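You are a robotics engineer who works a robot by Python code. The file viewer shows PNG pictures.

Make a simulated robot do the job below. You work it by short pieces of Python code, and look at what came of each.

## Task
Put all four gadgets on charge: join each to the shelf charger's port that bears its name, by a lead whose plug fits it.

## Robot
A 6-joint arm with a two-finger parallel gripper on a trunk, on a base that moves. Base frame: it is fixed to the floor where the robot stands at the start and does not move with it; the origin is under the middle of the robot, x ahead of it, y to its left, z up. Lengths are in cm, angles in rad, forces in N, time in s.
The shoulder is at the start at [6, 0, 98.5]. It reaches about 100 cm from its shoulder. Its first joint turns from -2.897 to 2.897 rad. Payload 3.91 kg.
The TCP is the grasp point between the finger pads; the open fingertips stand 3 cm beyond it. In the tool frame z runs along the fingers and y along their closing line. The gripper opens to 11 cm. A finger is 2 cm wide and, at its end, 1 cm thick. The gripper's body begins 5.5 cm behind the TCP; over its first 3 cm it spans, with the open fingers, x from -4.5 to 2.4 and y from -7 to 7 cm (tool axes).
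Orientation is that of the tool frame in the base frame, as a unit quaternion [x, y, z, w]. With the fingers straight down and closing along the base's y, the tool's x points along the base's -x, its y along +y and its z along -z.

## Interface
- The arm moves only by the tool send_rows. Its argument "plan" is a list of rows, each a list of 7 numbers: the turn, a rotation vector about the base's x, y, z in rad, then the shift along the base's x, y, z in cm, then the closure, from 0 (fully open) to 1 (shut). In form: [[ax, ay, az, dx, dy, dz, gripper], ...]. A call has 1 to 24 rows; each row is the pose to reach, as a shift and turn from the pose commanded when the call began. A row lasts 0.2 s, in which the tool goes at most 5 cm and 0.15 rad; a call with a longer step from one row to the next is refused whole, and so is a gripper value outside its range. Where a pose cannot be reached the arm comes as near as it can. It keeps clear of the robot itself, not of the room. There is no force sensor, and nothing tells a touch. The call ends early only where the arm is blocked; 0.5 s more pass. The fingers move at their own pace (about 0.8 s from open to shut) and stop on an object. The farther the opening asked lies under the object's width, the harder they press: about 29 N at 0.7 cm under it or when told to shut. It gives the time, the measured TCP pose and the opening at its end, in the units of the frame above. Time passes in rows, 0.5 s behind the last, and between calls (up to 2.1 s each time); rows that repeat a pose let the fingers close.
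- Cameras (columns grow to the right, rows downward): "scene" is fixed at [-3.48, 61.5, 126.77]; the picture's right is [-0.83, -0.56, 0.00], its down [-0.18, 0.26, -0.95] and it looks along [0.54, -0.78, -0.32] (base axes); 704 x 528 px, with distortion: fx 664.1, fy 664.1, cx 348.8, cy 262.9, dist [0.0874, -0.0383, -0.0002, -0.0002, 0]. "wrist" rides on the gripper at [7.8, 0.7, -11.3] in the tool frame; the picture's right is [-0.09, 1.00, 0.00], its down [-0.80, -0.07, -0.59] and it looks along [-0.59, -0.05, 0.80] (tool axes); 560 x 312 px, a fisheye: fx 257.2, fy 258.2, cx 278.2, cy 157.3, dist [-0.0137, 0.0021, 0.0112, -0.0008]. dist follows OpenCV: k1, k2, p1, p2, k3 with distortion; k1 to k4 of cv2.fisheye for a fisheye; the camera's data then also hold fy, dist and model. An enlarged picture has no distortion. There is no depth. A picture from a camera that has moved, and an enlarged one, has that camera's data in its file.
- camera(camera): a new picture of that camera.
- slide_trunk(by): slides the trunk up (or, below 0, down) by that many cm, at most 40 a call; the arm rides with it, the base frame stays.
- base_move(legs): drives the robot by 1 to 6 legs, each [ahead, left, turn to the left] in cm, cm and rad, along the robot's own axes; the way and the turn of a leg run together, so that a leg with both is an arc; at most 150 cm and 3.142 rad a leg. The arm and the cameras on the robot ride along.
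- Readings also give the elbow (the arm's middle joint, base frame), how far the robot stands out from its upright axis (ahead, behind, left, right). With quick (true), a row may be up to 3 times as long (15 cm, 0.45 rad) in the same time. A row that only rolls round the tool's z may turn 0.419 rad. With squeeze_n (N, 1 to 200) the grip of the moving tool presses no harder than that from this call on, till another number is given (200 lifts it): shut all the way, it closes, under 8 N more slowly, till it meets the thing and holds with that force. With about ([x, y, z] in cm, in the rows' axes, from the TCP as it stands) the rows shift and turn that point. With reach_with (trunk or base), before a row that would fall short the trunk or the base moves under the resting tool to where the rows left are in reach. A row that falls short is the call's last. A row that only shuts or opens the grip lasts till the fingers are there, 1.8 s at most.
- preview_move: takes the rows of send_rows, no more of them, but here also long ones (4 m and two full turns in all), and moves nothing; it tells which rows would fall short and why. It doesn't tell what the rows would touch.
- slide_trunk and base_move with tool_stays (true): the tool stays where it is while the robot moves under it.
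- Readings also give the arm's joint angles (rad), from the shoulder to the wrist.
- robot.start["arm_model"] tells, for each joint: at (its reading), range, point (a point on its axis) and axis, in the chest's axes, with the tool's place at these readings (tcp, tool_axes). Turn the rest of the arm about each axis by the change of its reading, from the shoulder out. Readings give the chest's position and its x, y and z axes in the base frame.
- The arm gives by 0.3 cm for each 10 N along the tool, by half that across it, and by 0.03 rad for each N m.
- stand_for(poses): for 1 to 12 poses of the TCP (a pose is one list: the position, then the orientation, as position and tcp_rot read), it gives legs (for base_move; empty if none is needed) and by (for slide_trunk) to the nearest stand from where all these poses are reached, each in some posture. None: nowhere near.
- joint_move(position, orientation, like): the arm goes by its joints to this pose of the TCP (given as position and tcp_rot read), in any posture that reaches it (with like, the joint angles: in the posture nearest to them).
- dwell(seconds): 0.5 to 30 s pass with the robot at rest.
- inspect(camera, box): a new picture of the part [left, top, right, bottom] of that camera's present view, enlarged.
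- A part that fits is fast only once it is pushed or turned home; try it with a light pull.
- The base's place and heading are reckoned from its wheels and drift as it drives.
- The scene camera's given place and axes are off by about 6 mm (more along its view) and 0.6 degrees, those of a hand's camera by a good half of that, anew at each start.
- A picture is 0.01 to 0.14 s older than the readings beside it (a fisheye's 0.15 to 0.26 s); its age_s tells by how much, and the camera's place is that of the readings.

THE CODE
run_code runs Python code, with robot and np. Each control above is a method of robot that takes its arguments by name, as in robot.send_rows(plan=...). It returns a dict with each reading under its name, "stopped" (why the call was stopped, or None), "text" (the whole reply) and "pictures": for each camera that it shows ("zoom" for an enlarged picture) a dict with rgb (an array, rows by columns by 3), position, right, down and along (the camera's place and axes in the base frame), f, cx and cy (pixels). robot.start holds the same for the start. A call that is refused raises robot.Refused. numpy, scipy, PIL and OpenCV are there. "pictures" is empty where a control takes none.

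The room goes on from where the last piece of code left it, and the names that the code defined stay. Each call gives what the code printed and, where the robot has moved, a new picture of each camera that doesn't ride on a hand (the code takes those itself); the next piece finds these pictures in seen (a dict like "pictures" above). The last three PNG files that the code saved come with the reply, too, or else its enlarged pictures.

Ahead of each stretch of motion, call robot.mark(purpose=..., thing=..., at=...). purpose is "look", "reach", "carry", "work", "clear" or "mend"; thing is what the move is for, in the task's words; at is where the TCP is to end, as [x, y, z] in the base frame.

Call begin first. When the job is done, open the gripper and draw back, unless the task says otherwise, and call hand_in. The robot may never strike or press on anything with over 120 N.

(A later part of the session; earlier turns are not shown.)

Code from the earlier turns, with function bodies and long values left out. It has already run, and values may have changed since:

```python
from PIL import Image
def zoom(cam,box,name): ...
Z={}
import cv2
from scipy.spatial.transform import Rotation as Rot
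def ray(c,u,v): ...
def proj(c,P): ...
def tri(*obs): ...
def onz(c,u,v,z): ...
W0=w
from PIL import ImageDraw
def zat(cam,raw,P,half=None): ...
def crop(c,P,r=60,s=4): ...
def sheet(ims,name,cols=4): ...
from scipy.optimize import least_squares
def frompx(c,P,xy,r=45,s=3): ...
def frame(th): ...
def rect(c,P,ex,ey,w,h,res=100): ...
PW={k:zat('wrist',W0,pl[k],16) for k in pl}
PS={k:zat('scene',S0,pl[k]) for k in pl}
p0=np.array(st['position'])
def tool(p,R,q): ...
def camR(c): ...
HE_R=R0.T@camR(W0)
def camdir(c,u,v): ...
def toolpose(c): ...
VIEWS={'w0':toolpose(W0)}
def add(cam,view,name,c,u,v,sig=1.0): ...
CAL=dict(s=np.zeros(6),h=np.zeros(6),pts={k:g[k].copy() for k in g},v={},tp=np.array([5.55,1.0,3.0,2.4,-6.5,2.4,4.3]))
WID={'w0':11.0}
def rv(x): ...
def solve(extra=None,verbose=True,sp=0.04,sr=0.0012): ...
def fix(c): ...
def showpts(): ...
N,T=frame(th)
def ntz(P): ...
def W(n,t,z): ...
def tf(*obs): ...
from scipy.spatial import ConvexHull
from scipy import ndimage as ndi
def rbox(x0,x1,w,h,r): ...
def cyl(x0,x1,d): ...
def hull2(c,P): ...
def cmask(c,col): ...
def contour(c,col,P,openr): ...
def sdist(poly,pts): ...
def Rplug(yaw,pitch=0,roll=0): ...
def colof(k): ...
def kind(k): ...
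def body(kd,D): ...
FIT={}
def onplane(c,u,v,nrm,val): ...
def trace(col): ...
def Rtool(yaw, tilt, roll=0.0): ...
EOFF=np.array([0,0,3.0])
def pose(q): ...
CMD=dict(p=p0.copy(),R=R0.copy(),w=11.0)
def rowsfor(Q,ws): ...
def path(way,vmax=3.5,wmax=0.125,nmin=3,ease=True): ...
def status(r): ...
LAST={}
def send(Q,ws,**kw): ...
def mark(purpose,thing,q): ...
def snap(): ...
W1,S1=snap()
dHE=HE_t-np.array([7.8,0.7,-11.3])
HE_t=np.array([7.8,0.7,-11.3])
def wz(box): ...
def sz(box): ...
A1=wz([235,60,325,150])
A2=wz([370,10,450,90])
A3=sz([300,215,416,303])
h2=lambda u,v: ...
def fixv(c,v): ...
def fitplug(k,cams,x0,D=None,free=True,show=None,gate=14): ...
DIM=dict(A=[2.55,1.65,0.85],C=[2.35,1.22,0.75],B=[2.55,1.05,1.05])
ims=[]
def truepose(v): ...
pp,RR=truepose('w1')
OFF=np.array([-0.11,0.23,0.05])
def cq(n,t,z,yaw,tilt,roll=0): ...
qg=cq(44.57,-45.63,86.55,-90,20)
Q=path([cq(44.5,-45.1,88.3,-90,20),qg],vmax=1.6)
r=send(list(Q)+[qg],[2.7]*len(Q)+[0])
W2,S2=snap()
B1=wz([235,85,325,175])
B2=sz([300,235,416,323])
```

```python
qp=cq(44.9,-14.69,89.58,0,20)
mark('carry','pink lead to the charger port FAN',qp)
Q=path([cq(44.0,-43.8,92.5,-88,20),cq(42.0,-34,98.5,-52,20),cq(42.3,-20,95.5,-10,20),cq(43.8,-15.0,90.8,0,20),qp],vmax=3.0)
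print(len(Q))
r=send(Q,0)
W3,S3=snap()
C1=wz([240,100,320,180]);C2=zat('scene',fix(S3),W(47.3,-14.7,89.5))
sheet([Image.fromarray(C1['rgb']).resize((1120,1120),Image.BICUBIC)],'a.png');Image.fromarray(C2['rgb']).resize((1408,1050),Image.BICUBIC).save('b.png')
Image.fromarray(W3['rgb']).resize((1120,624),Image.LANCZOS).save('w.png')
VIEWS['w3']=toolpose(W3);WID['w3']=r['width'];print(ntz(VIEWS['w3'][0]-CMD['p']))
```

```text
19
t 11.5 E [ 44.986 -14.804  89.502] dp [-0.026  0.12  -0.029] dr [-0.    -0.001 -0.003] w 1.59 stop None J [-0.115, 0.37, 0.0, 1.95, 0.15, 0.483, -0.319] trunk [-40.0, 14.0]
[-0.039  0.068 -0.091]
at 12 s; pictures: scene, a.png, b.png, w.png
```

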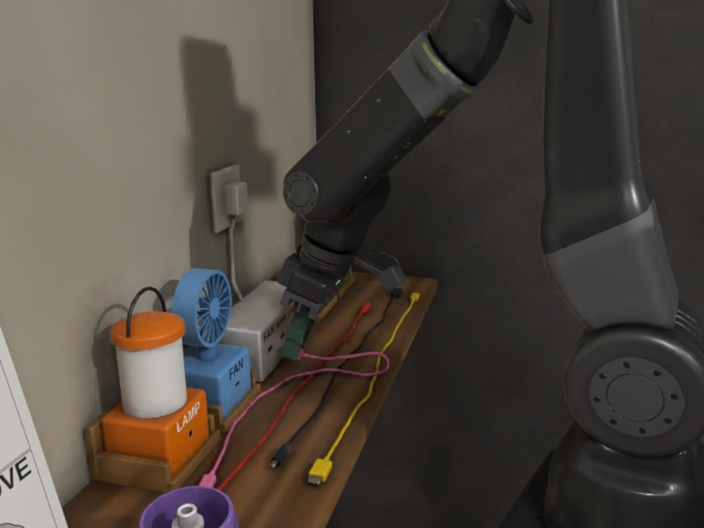

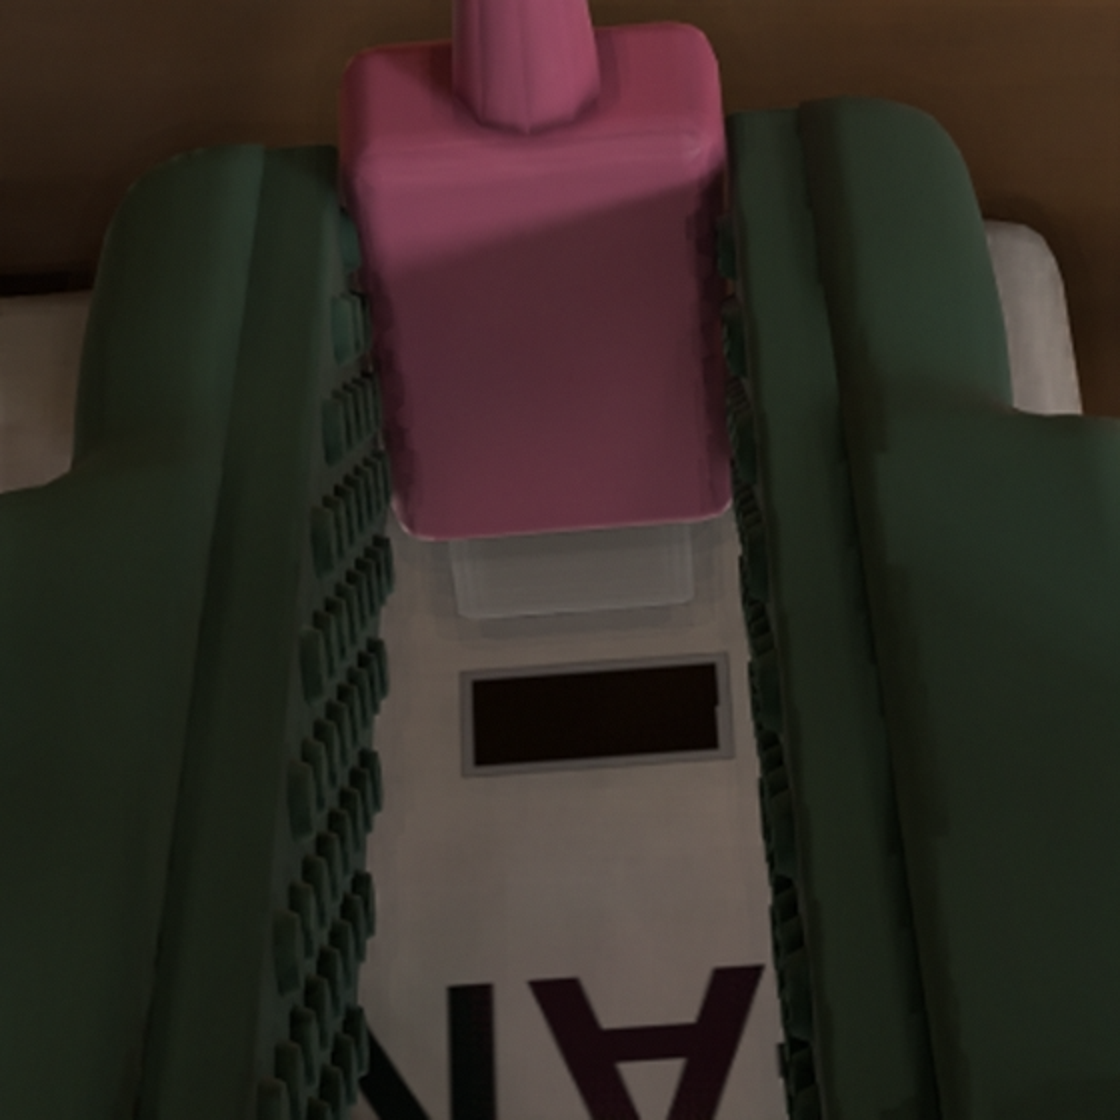

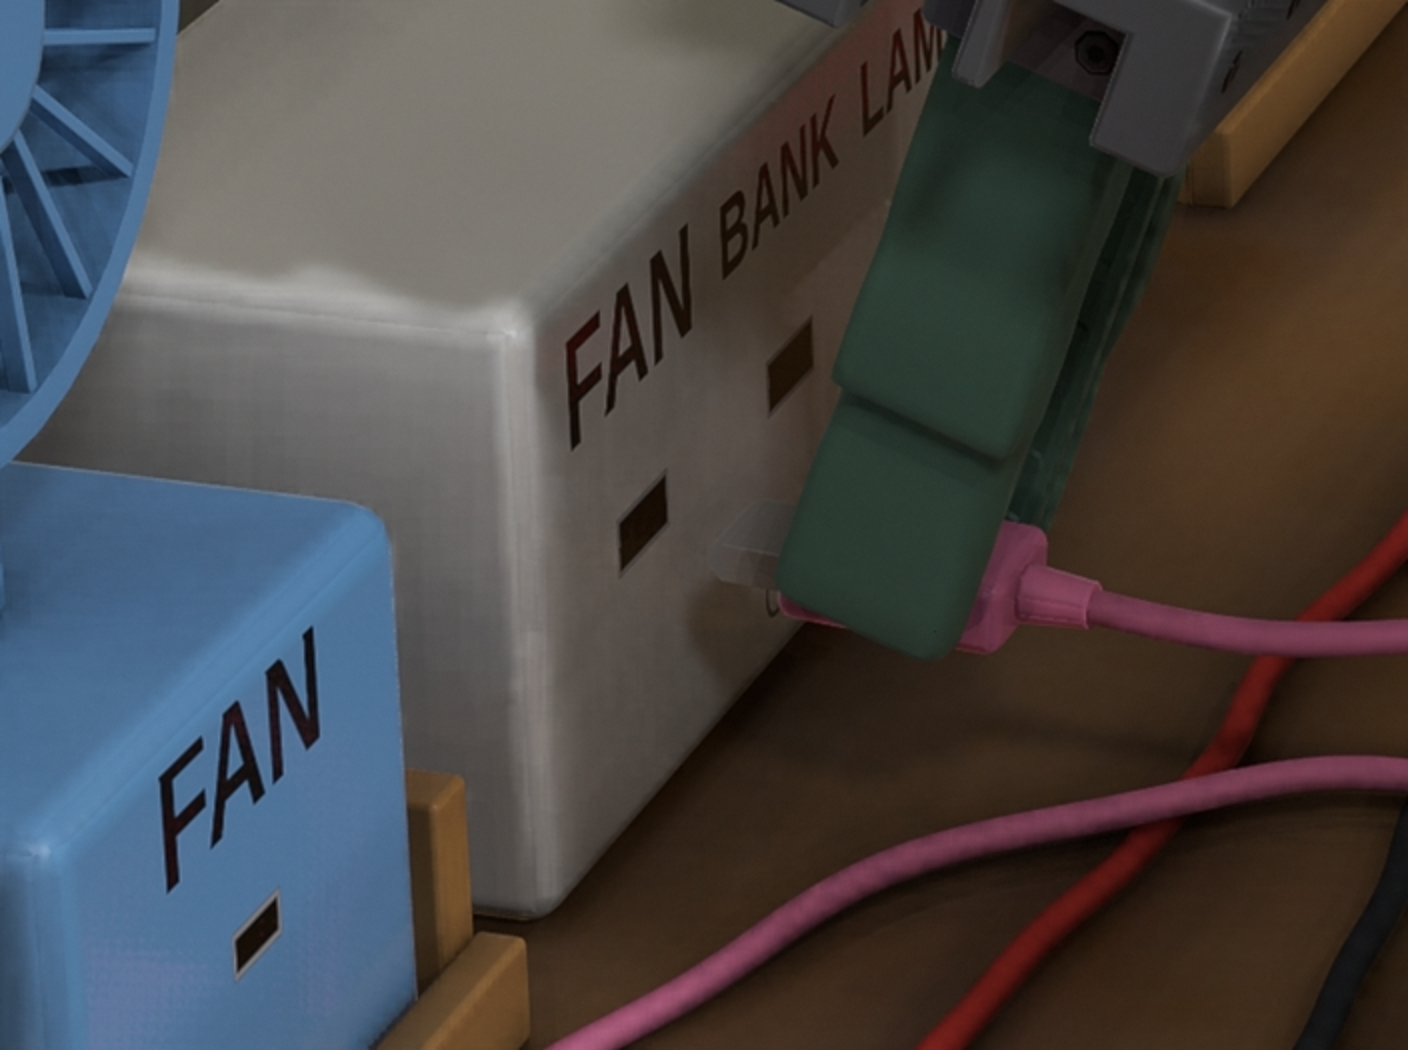

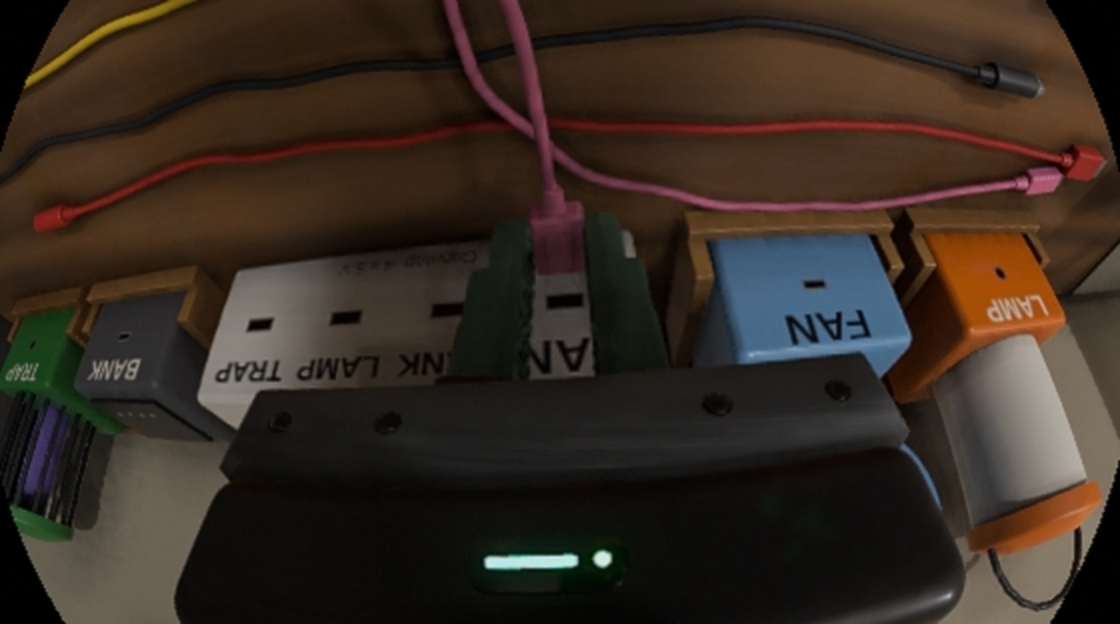

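```python
PORTS=['lamp','fan','cfan','cbank','clamp','ctrap','bank','trap']
def blob(c,P,cf):
    u,v=proj(cf,P)[0];a=c['rgb'].astype(float).mean(2);a=ndi.gaussian_filter(a,0.6)
    pxcm=np.linalg.norm(proj(cf,P+0.5*T)[0]-proj(cf,P-0.5*T)[0])
    r=int(max(12,pxcm*1.1));u0=max(0,int(u)-r);v0=max(0,int(v)-r);sub=a[v0:int(v)+r,u0:int(u)+r]
    dark=np.median(a[int(v)-1:int(v)+2,int(u)-1:int(u)+2]);thr=(dark+np.median(sub))/2
    lab,_=ndi.label(sub<thr);l=lab[int(v)-v0,int(u)-u0];m=lab==l
    vs,us=np.nonzero(m);Q=np.array([onpl(cf,x+u0,y+v0,N,P@N) for x,y in zip(us[::1],vs[::1])]) if len(us)<600 else None
    cs,_=cv2.findContours(m.astype(np.uint8),cv2.RETR_EXTERNAL,cv2.CHAIN_APPROX_NONE);cs=max(cs,key=len)[:,0,:]+[u0,v0]
    Q=np.array([onpl(cf,x,y,N,P@N) for x,y in cs]);M=cv2.moments(((Q[:,1:]-ntz(P)[1:])*1000).astype(np.float32))
    ce=ntz(P)+[0,M['m10']/M['m00']/1000,M['m01']/M['m00']/1000]
    return proj(cf,W(*ce))[0],ce-ntz(P),np.ptp(Q[:,1:],axis=0)
def onpl(cf,u,v,nrm,val):
    o,d=ray(cf,u,v);return ntz(o+d*(val-o@nrm)/(d@nrm))
def addports(v,raw,names,half=22):
    for k in names:
        P=CAL['pts'][k];c=zat('wrist',fixv(raw,v),P,half)
        try:
            uv,dd,sz_=blob(c,P,fixv(c,v));print(k,dd,sz_,round(c['f']))
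            if 0.5<sz_[0]<1.5 and 0.25<sz_[1]<0.8:add('w',v,k,c,*uv,0.8)
        except Exception as e:print(k,'fail',e)
addports('w3',W3,['lamp','fan','cfan','clamp','ctrap','bank','trap'])
add('w','w3','f:1:1',C1,*h2(727,113),2)
def extra(pts):
    P=np.array([pts[k] for k in PORTS]);a,b=P[0],P[-1];d=(b-a)[:2];d/=np.linalg.norm(d)
    return [(P[:,2]-P[:,2].mean())/0.01,((P[1:-1,:2]-a[:2])@np.array([-d[1],d[0]]))/0.01]
o=solve(extra,sp=0.06,sr=0.002);showpts();print(CAL['v'])
def enh(c,P,r,s,lo=1,hi=99.5):
    u,v=proj(c,P)[0];u=int(round(u));v=int(round(v))
    a=np.array(Image.fromarray(c['rgb']).crop((u-r,v-r,u+r,v+r)).resize((2*r*s,2*r*s),Image.BICUBIC)).astype(float)
    l,h=np.percentile(a,[lo,hi]);a=np.clip((a-l)/(h-l),0,1)**0.9
    return Image.fromarray((a*255).astype(np.uint8)),(u-r,v-r,s)
i1,o1=enh(fixv(C1,'w3'),W(47.4,-14.7,89.6),110,3);i2,o2=enh(fix(C2),W(47.3,-14.7,89.5),66,5)
sheet([i1,i2],'a.png');print(o1,o2)
```

```text
lamp [ 0.    -0.297  0.025] [0.641 0.631] 1289
fan [ 0.    -0.224  0.028] [0.952 0.354] 2089
cfan [ 0.    -0.176  0.038] [1.334 0.575] 2089
clamp [ 0.    -0.127  0.061] [1.35  0.589] 2089
ctrap [ 0.    -0.116  0.073] [1.347 0.583] 2089
bank [ 0.    -0.099  0.079] [0.935 0.331] 1398
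trap [ 0.    -0.104  0.103] [0.619 0.595] 1068
cost 16.449246164943567 s [-0.009 -0.014 -0.007  0.176 -0.043  0.018] h [ 0.003 -0.004 -0.002  0.133 -0.087 -0.19 ] tp [ 5.582  0.966  3.003  2.312 -6.407  2.524  4.599]
bad []
trap [ 60.82  -31.643  89.548] n 48.03 t -48.92
bank [ 57.432 -21.149  89.549] n 48.06 t -37.90
lamp [43.895 20.764 89.544] n 48.17 t 6.15
fan [47.279 10.287 89.547] n 48.14 t -4.86
cfan [50.323  0.854 89.549] n 48.11 t -14.77
cbank [51.676 -3.335 89.549] n 48.10 t -19.17
clamp [53.029 -7.524 89.55 ] n 48.09 t -23.58
ctrap [ 54.382 -11.714  89.549] n 48.08 t -27.98
led0 [ 59.395 -18.919  92.883] n 50.62 t -36.38
led1 [ 59.707 -19.882  92.882] n 50.61 t -37.39
led2 [ 60.018 -20.848  92.877] n 50.61 t -38.41
led3 [ 60.327 -21.815  92.87 ] n 50.61 t -39.42
{'w0': array([ 0.002, -0.001, -0.002,  0.085, -0.041, -0.036]), 'w1': array([ 0.   ,  0.001,  0.   , -0.025, -0.024, -0.004]), 'w2': array([ 0., -0., -0., -0., -0.,  0.]), 'w3': array([ 0.003,  0.001,  0.   , -0.051,  0.073,  0.041])}
(190, 212, 3) (289, 203, 5)
at 12 s; pictures: a.png
```

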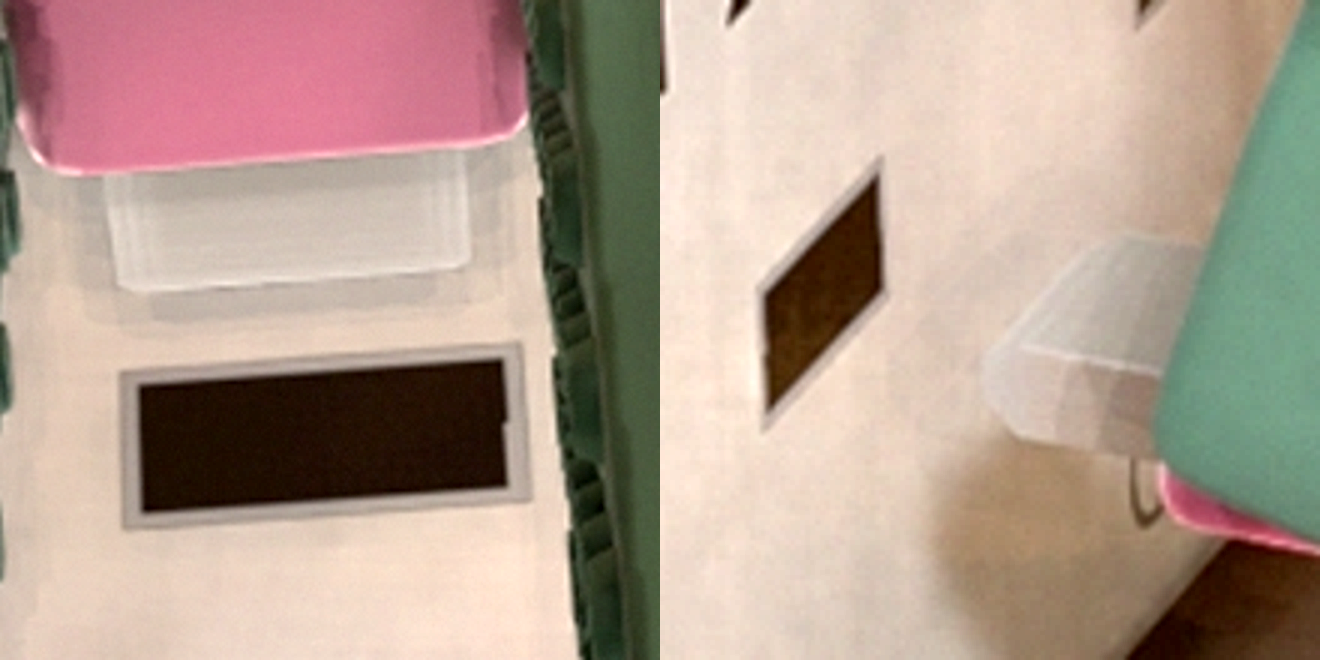

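```python
def px(o,x,y):return (o[0]+(x+.5)/o[2]-.5,o[1]+(y+.5)/o[2]-.5)
cw=fixv(C1,'w3');cs=fix(C2)
def t2(a,b):
    P,e=tri((cw,*px(o1,*a)),(cs,*px(o2,*b)));return ntz(P),e
print('top +t',t2((470,266),(364,349)));print('top -t',t2((121,290),(462,235)))
print('port corners',t2((503,359),(106,412)),t2((507,487),(103,294)),t2((139,385),(221,288)),t2((142,514),(218,175)))
MET=dict(A=(0.9,1.2,0.45),C=(0.65,0.84,0.26),B=(0.9,0.5,0.5))
DIM=dict(A=[2.6,1.6,0.8],C=[2.35,1.2,0.72],B=[2.55,1.05,1.05])
def wire(im,o,c,kd,x,col='cyan'):
    # x=(n,t,z of body front centre, yaw, pitch) radians
    d=ImageDraw.Draw(im);R=Rplug(x[3],x[4] if len(x)>4 else 0,x[5] if len(x)>5 else 0)
    def to(P):
        uv=proj(c,W(*x[:3])+np.array(P)@R.T);return [((u-o[0]+.5)*o[2]-.5,(v-o[1]+.5)*o[2]-.5) for u,v in uv]
    L,w_,h=MET[kd]
    for P in (body(kd,DIM[kd]),):
        uv=np.array(to(P));hh=uv[ConvexHull(uv).vertices];d.line([tuple(q) for q in hh]+[tuple(hh[0])],fill=col)
    if kd=='B':
        P=np.concatenate([cyl(0,L-0.2,w_),cyl(L,L,w_-0.2)])
    else:
        e=0.1 if kd=='A' else 0.06
        P=np.array([[xx,sy*(w_/2-ee),sz*(h/2-ee)] for xx,ee in((0,0),(L-0.2,0),(L,e)) for sy in(-1,1) for sz in(-1,1)])
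    uv=np.array(to(P));hh=uv[ConvexHull(uv).vertices];d.line([tuple(q) for q in hh]+[tuple(hh[0])],fill='red')
    return im
pp,RR=truepose('w3');E=ntz(pp+RR@EOFF);print('E',E,ntz(Rot.from_matrix(RR@CMD['R'].T).as_rotvec()))
x=np.array([E[0]+1.25,E[1],E[2]+0.04,0,0])
i1,o1b=enh(cw,W(46.0,-14.7,89.6),200,2);i2,o2b=enh(cs,W(45.8,-14.7,89.5),133,3)
sheet([wire(i1,o1b,cw,'A',x),wire(i2,o2b,cs,'A',x)],'a.png');print(x)
```

```text
top +t (array([ 46.934, -14.195,  89.695]), [0.012, 0.012])
top -t (array([ 46.941, -15.388,  89.695]), [0.0, 0.0])
port corners (array([ 48.119, -14.106,  89.27 ]), [0.006, 0.006]) (array([ 48.117, -14.125,  89.829]), [0.004, 0.004]) (array([ 48.119, -15.433,  89.268]), [0.008, 0.008]) (array([ 48.113, -15.433,  89.826]), [0.002, 0.002])
E [ 44.947 -14.765  89.481] [ 0.001 -0.001 -0.001]
[ 46.197 -14.765  89.521   0.      0.   ]
at 12 s; pictures: a.png
```

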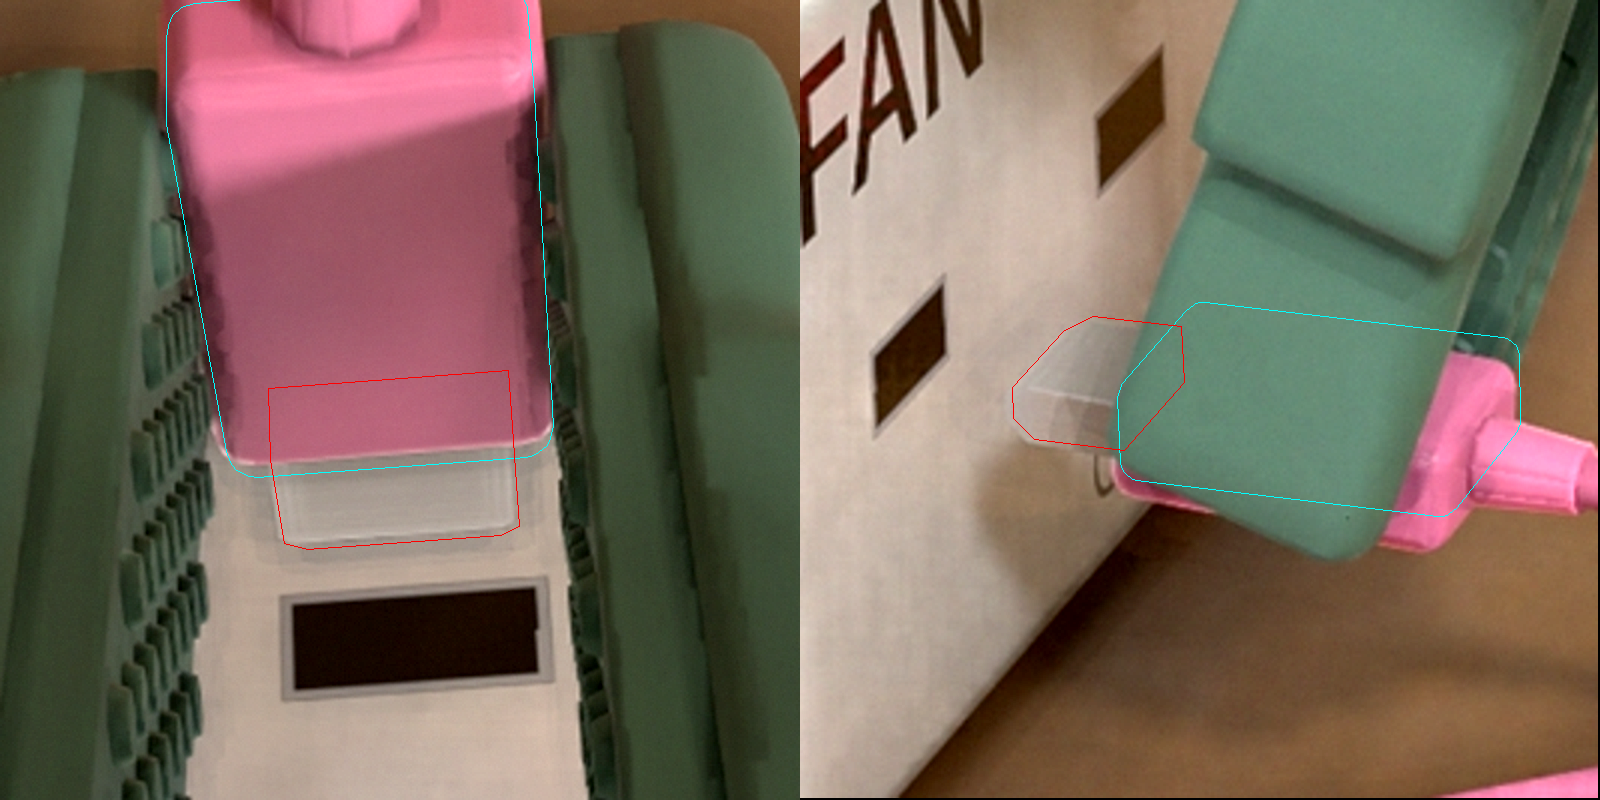

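```python
print('relief end',onpl(cs,*h2(1094,606),T,-14.80),'relief base',onpl(cs,*h2(1030,592),T,-14.80))
print('metal edge',onpl(cs,*px(o2,364,349),T,-14.195),onpl(cs,*px(o2,498,371),T,-14.195),onpl(cs,*px(o2,360,438),T,-14.195),onpl(cs,*px(o2,496,460),T,-14.195))
cb=fixv(B1,'w2')
ims=[]
x2=fitplug('pinkA',[cb,fix(B2)],FIT['pinkA'],D=[2.6,1.62,0.82],free=False,show=ims,gate=8)
pp2,RR2=truepose('w2');print('E2',ntz(pp2+RR2@EOFF))
x=np.array([46.24,-14.79,89.435,0,np.radians(-3)])
i1,o1b=enh(cw,W(45.6,-14.7,89.6),230,2);i2,o2b=enh(cs,W(45.5,-14.7,89.5),153,3)
sheet([wire(i1,o1b,cw,'A',x),wire(i2,o2b,cs,'A',x)],'a.png')
# same crop in the tool frame at grasp and now
Pt=tool(*truepose('w3'),[0,0,3])[0];Pg=tool(*truepose('w2'),[0,0,3])[0]
sheet([enh(cb,Pg,int(200*cb['f']/cw['f']),2)[0].resize((800,800)),enh(cw,Pt,200,2)[0]],'b.png')
```

```text
relief end [ 42.869 -14.8    89.185] relief base [ 43.605 -14.8    89.26 ]
metal edge [ 46.928 -14.195  89.684] [ 46.303 -14.195  89.655] [ 46.965 -14.195  89.253] [ 46.329 -14.195  89.226]
pinkA [ 44.488 -46.655  86.503] -90.5 [2.462 1.621 0.821] bottom 86.092
E2 [ 44.492 -45.638  86.431]
at 12 s; pictures: a.png, b.png
```

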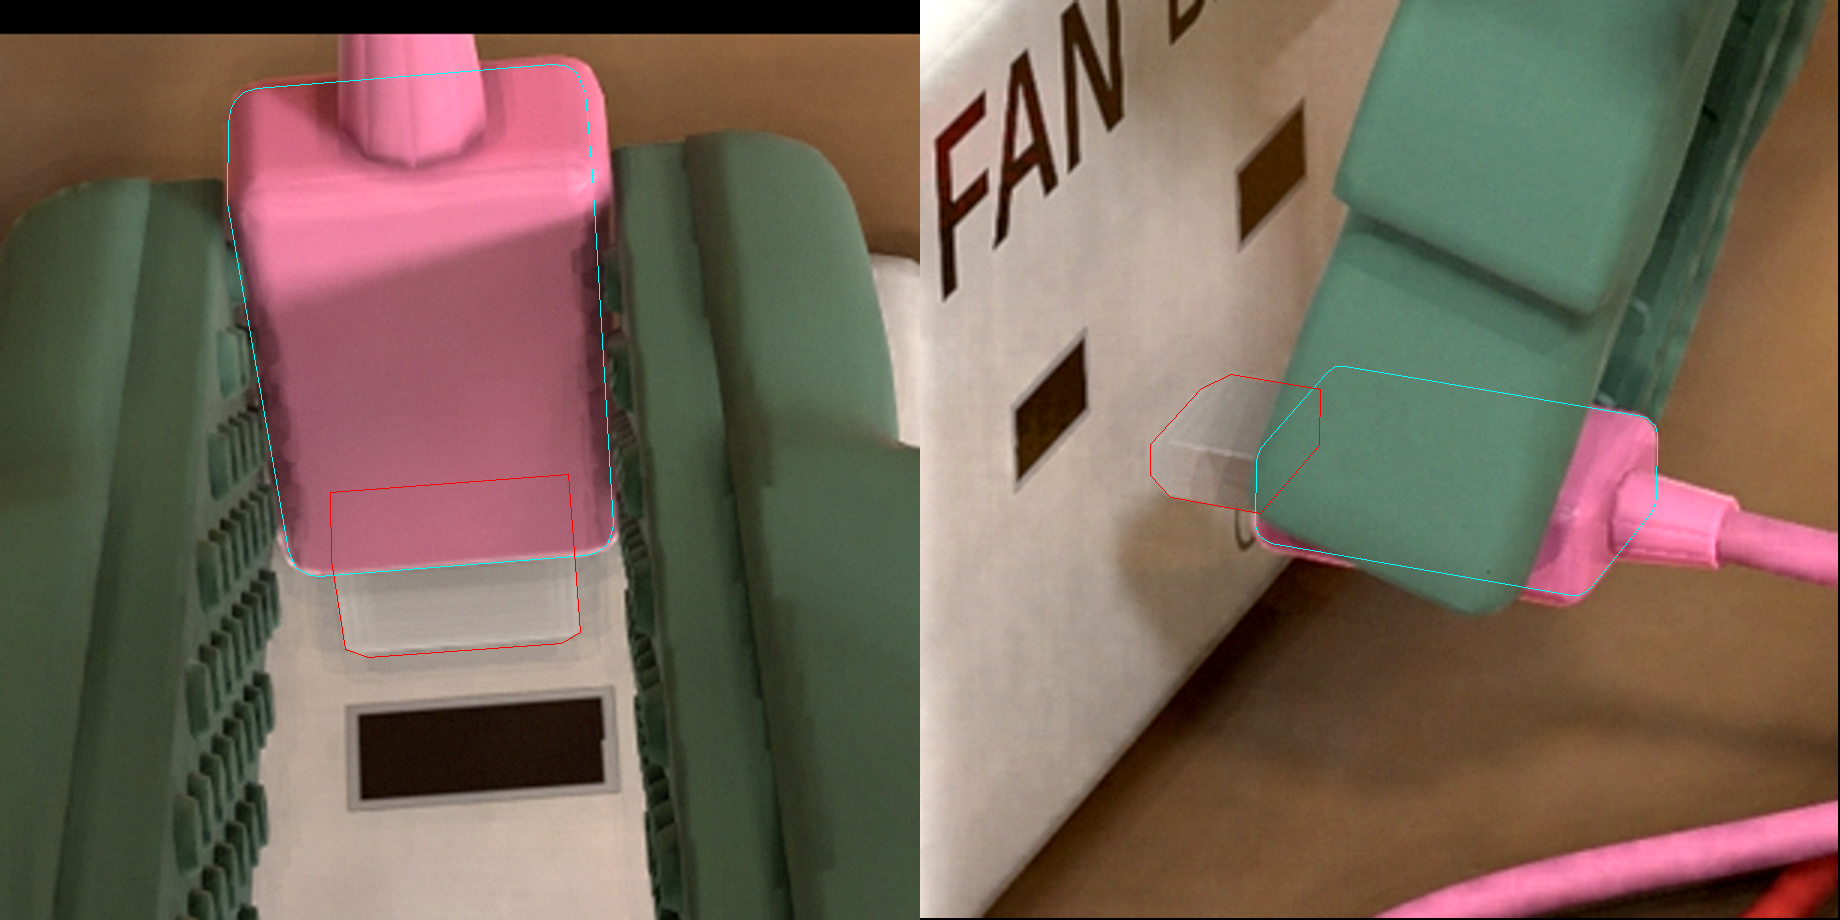

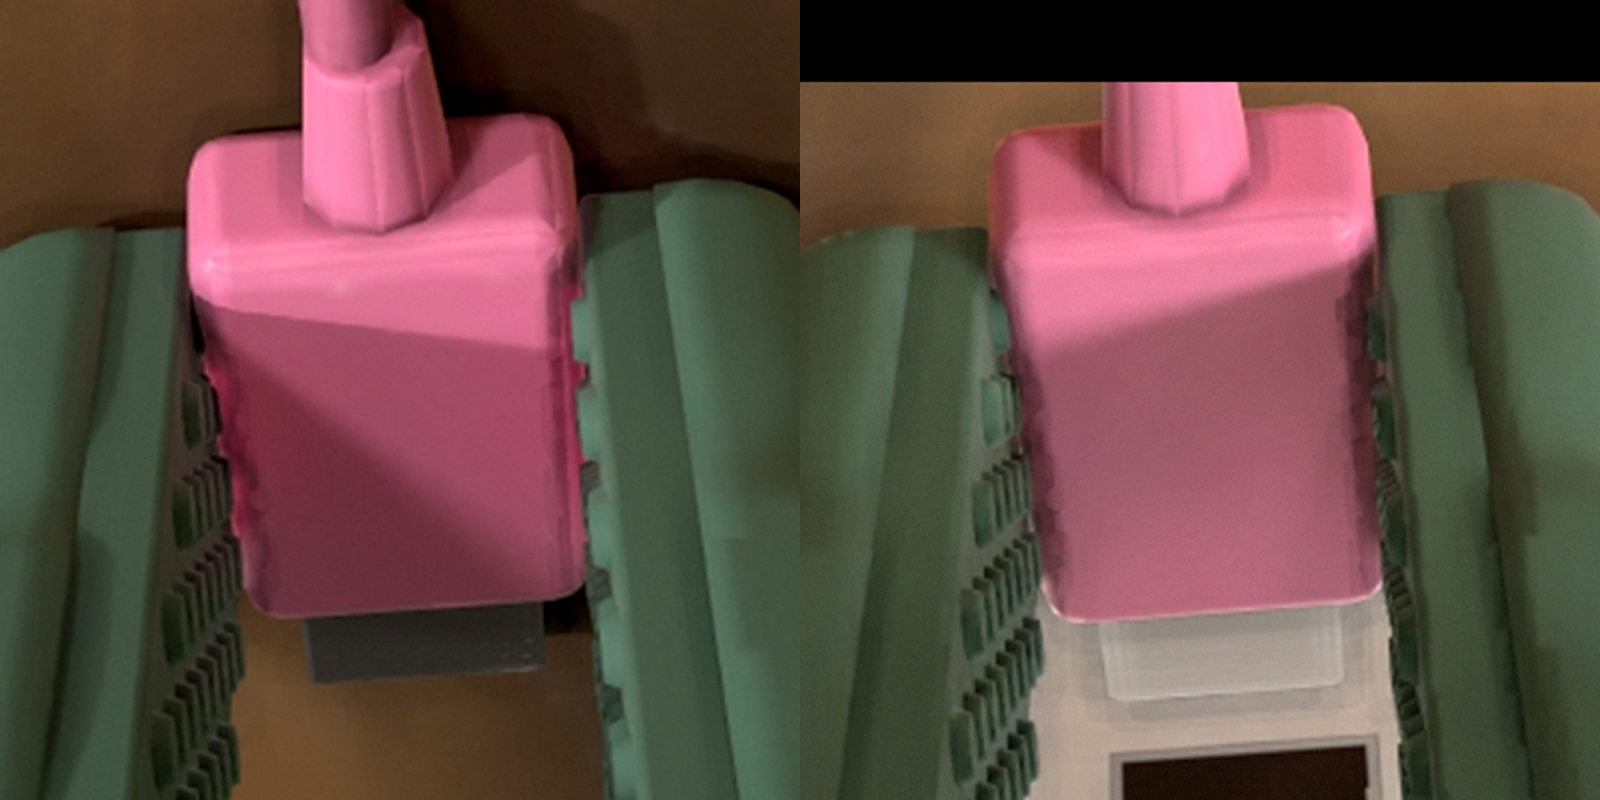

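```python
def corrected(xp,target,dpitch=0.,dyaw=0.,droll=0.,q=None,off=None):
    """commanded q that takes plug point xp (true, shelf frame) to target, turning about it"""
    q=CMD['q'] if q is None else q
    q2=np.array(q,float);q2[3]+=dyaw;q2[4]+=dpitch;q2[5]+=droll
    dR=Rtool(*q2[3:])@Rtool(*q[3:]).T
    Et=W(*(q[:3]+(OFF if off is None else off)))
    E2=W(*target)+dR@(Et-W(*xp))
    q2[:3]=q[:3]+ntz(E2-Et);return q2
off3=E-CMD['q'][:3];print(off3)
port=ntz(CAL['pts']['cfan'])
F=np.array([46.24,-14.79,89.425])
qm=corrected(F,port-[1.0,0,0],dpitch=-3.7,off=off3);print(qm,CMD['q'])
mark('work','pink lead into the charger port FAN',qm+[1.2,0,0,0,0,0])
q1=qm-[0.45,0,0,0,0,0]
r=send([(CMD['q']+q1)/2,q1,qm],0)
def look(v,P,name='a.png',rw=200,rs=133):
    w_,s_=snap();VIEWS[v]=toolpose(w_);WID[v]=LAST['r']['width'];RAW[v]=w_
    a=zat('wrist',fixv(w_,v),W(*P),40);b=zat('scene',fix(s_),W(*P))
    LK.update(v=v,a=a,b=b,w=w_,s=s_,P=np.array(P,float))
    print('cam-cmd',ntz(VIEWS[v][0]-CMD['p']))
    return show(name=name)
def show(kd=None,x=None,name='a.png',rw=170,rs=115,sw=None):
    cw=fixv(LK['a'],LK['v']);cs=fix(LK['b']);P=W(*LK['P'])
    i1,o1=enh(cw,P,116,6) if sw else enh(cw,P,175,4);i2,o2=enh(cs,P,117,6)
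    i1=i1.resize((700,700),Image.LANCZOS);o1=(o1[0],o1[1],o1[2]*700/(232*6 if sw else 1400))
    i2=i2.resize((700,700),Image.LANCZOS);o2=(o2[0],o2[1],o2[2]*700/1404)
    if kd:wire(i1,o1,cw,kd,x);wire(i2,o2,cs,kd,x)
    LK.update(cw=cw,cs=cs,o1=o1,o2=o2);sheet([i1,i2],name)
RAW={};LK={}
look('w4',port-[1.2,0,0])
addports('w4',LK['w'],['fan','clamp','ctrap']);o=solve(extra,sp=0.06,sr=0.002);print(CAL['v']['w4'])
port=ntz(CAL['pts']['cfan']);print(port)
show('A',np.concatenate([port-[1.0,0,0],[0,0]]),'b.png')
```

```text
[-0.063  0.155 -0.049]
[ 45.89  -14.903  89.737   0.     16.3     0.   ] [ 45.01 -14.92  89.53   0.    20.     0.  ]
t 12.6 E [ 45.851 -14.728  89.771] dp [-0.041  0.16   0.033] dr [ 0.006 -0.001 -0.004] w 1.59 stop None J [-0.127, 0.394, 0.0, 1.89, 0.103, 0.581, -0.264] trunk [-40.0, 14.0]
cam-cmd [ 0.021  0.193 -0.097]
fan [0.    0.083 0.013] [0.951 0.357] 2089
clamp [0.    0.23  0.054] [1.344 0.592] 2089
ctrap [0.    0.257 0.062] [1.345 0.583] 2089
cost 19.440535941370527 s [-0.009 -0.014 -0.007  0.104  0.13   0.033] h [ 0.002 -0.004 -0.002  0.153 -0.088 -0.22 ] tp [ 5.589  0.968  2.994  2.321 -6.432  2.528  4.606]
bad []
[ 0.001  0.    -0.001 -0.032 -0.095  0.03 ]
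[ 48.157 -14.701  89.536]
at 13 s; pictures: scene, a.png, b.png
```

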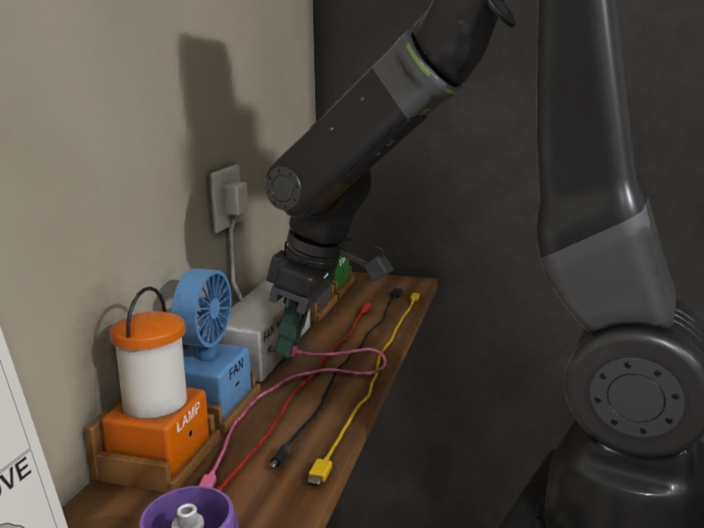

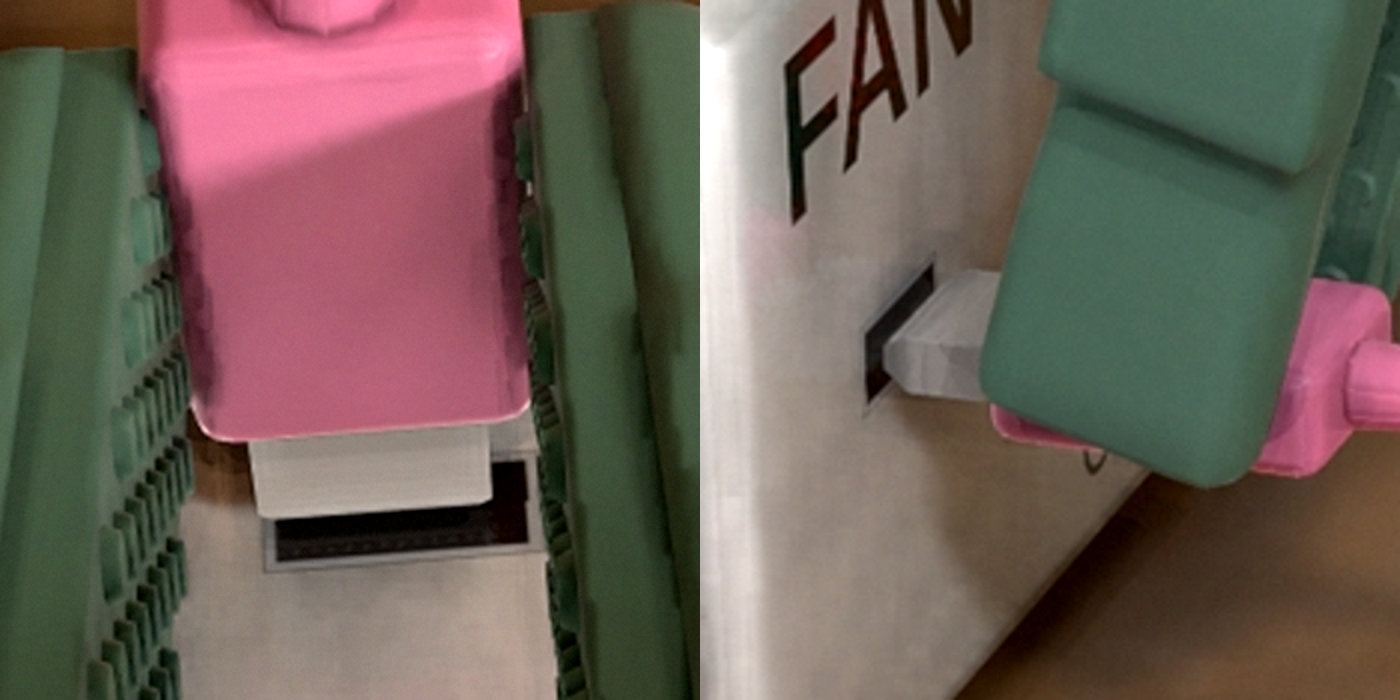

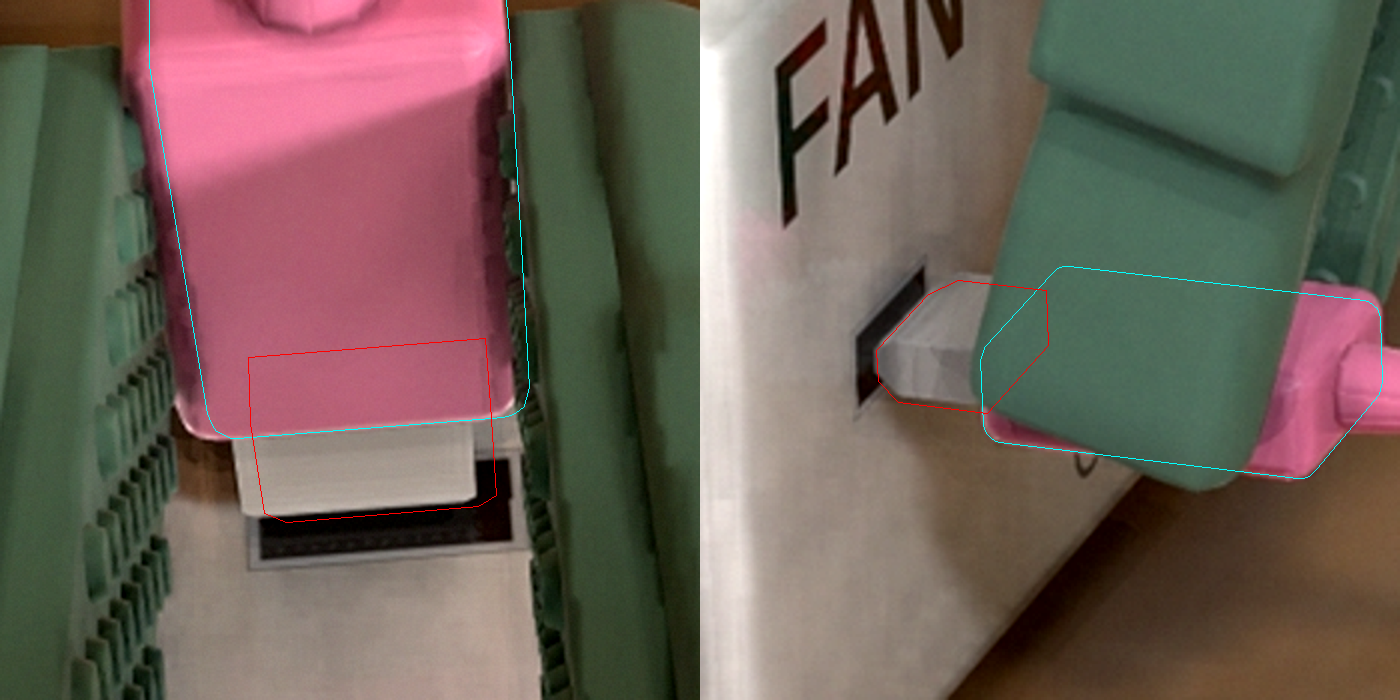

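```python
q0=CMD['q']+[0,0.1,0,0,0,0]
def fw(q,d):return np.array(q,float)+[d,0,0,0,0,0]
mark('work','pink lead into the charger port FAN',fw(q0,1.25))
r=send([fw(q0,d) for d in(0.05,0.3,0.65,1.0,1.25)],0)
look('w5',port-[0.8,0,0])
show('A',np.concatenate([port,[0,0]]),'a.png')
```

```text
t 13.9 E [ 46.8   -14.623  89.744] dp [-0.318  0.174  0.013] dr [ 0.004  0.008 -0.006] w 1.59 stop None J [-0.136, 0.412, 0.0, 1.862, 0.094, 0.599, -0.244] trunk [-40.0, 14.0]
cam-cmd [-0.553  0.11   0.067]
at 14 s; pictures: scene, a.png
```

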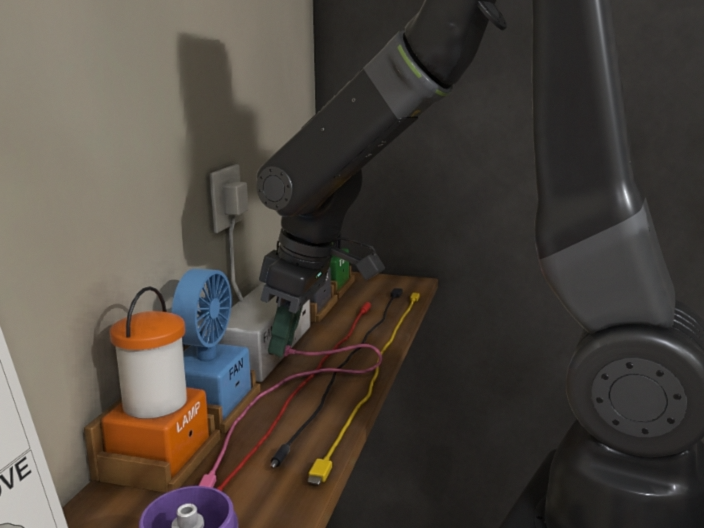

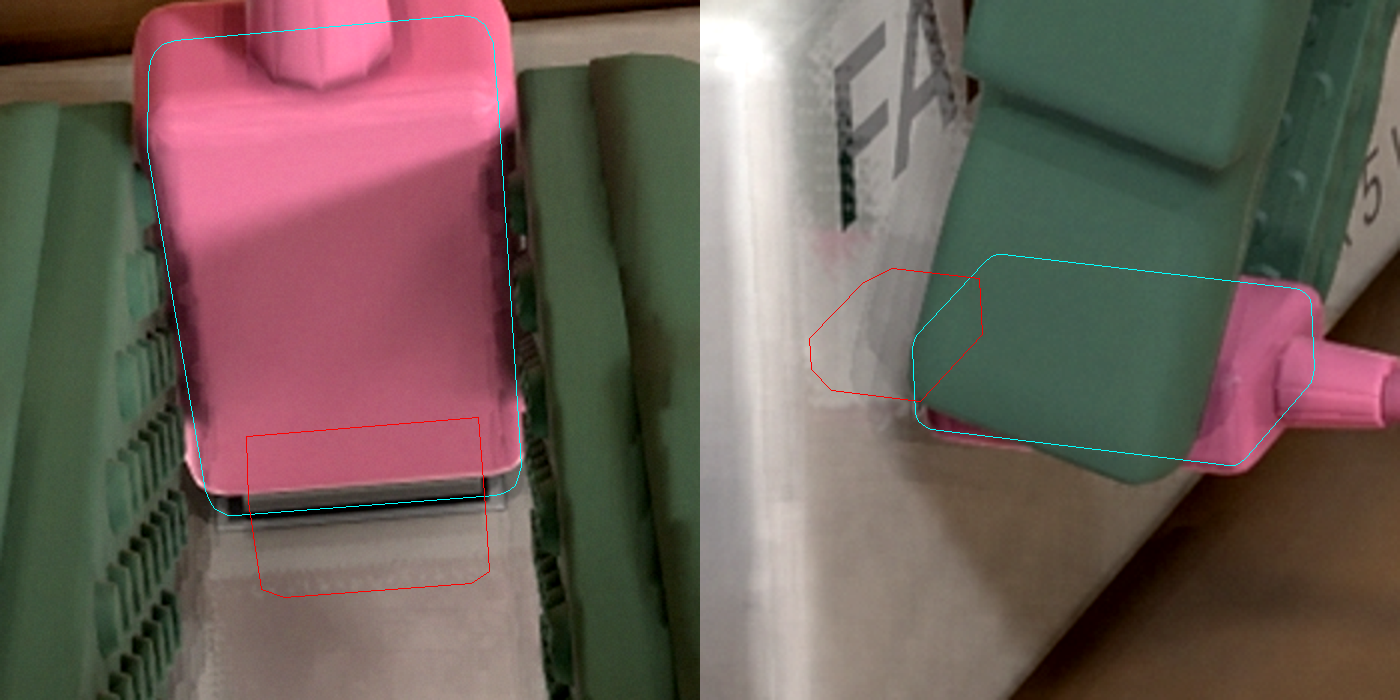

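```python
addports('w5',LK['w'],['lamp','fan','clamp','ctrap','bank']);o=solve(extra,sp=0.07,sr=0.002);print(CAL['v']['w5'])
port=ntz(CAL['pts']['cfan']);print(port)
for v in('w3','w4','w5'):
    pp,RR=truepose(v);print(v,ntz(pp+RR@EOFF),np.degrees(np.arctan2(RR[:,2]@N,-RR[2,2])))
print(CMD['q'])
DIM['A']=[2.6,1.66,0.84]
show('A',np.concatenate([port-[0.22,0,0],[0,0]]),'a.png')
cw=fixv(LK['a'],'w5');i1,o1=enh(cw,W(*port),110,5,1,97)
d=ImageDraw.Draw(i1)
uv=proj(cw,[W(*(port+[0,a,b])) for a,b in((-.66,-.28),(.66,-.28),(.66,.28),(-.66,.28))])
for u,v in uv:
    x_,y_=(u-o1[0]+.5)*5,(v-o1[1]+.5)*5;d.ellipse([x_-3,y_-3,x_+3,y_+3],fill='yellow')
i1.save('b.png')
```

```text
lamp [ 0.     0.077 -0.013] [0.655 0.645] 1185
fan [0.    0.019 0.027] [0.967 0.36 ] 2089
clamp [ 0.    -0.085  0.096] [1.363 0.597] 2089
ctrap [ 0.    -0.112  0.111] [1.36  0.591] 2089
bank [ 0.    -0.153  0.145] [0.938 0.331] 1310
cost 20.741699291289088 s [-0.009 -0.014 -0.007  0.127  0.033  0.012] h [ 0.002 -0.004 -0.002  0.146 -0.096 -0.207] tp [ 5.586  0.967  2.996  2.319 -6.423  2.525  4.601]
bad []
[ 0.003  0.001 -0.     0.038  0.028 -0.095]
[ 48.131 -14.715  89.565]
w3 [ 44.963 -14.71   89.491] 20.051065686033475
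w4 [ 45.823 -14.798  89.703] 16.28839869117649
w5 [ 46.605 -14.667  89.702] 15.774564822106102
[ 47.14  -14.803  89.737   0.     16.3     0.   ]
at 14 s; pictures: a.png, b.png
```

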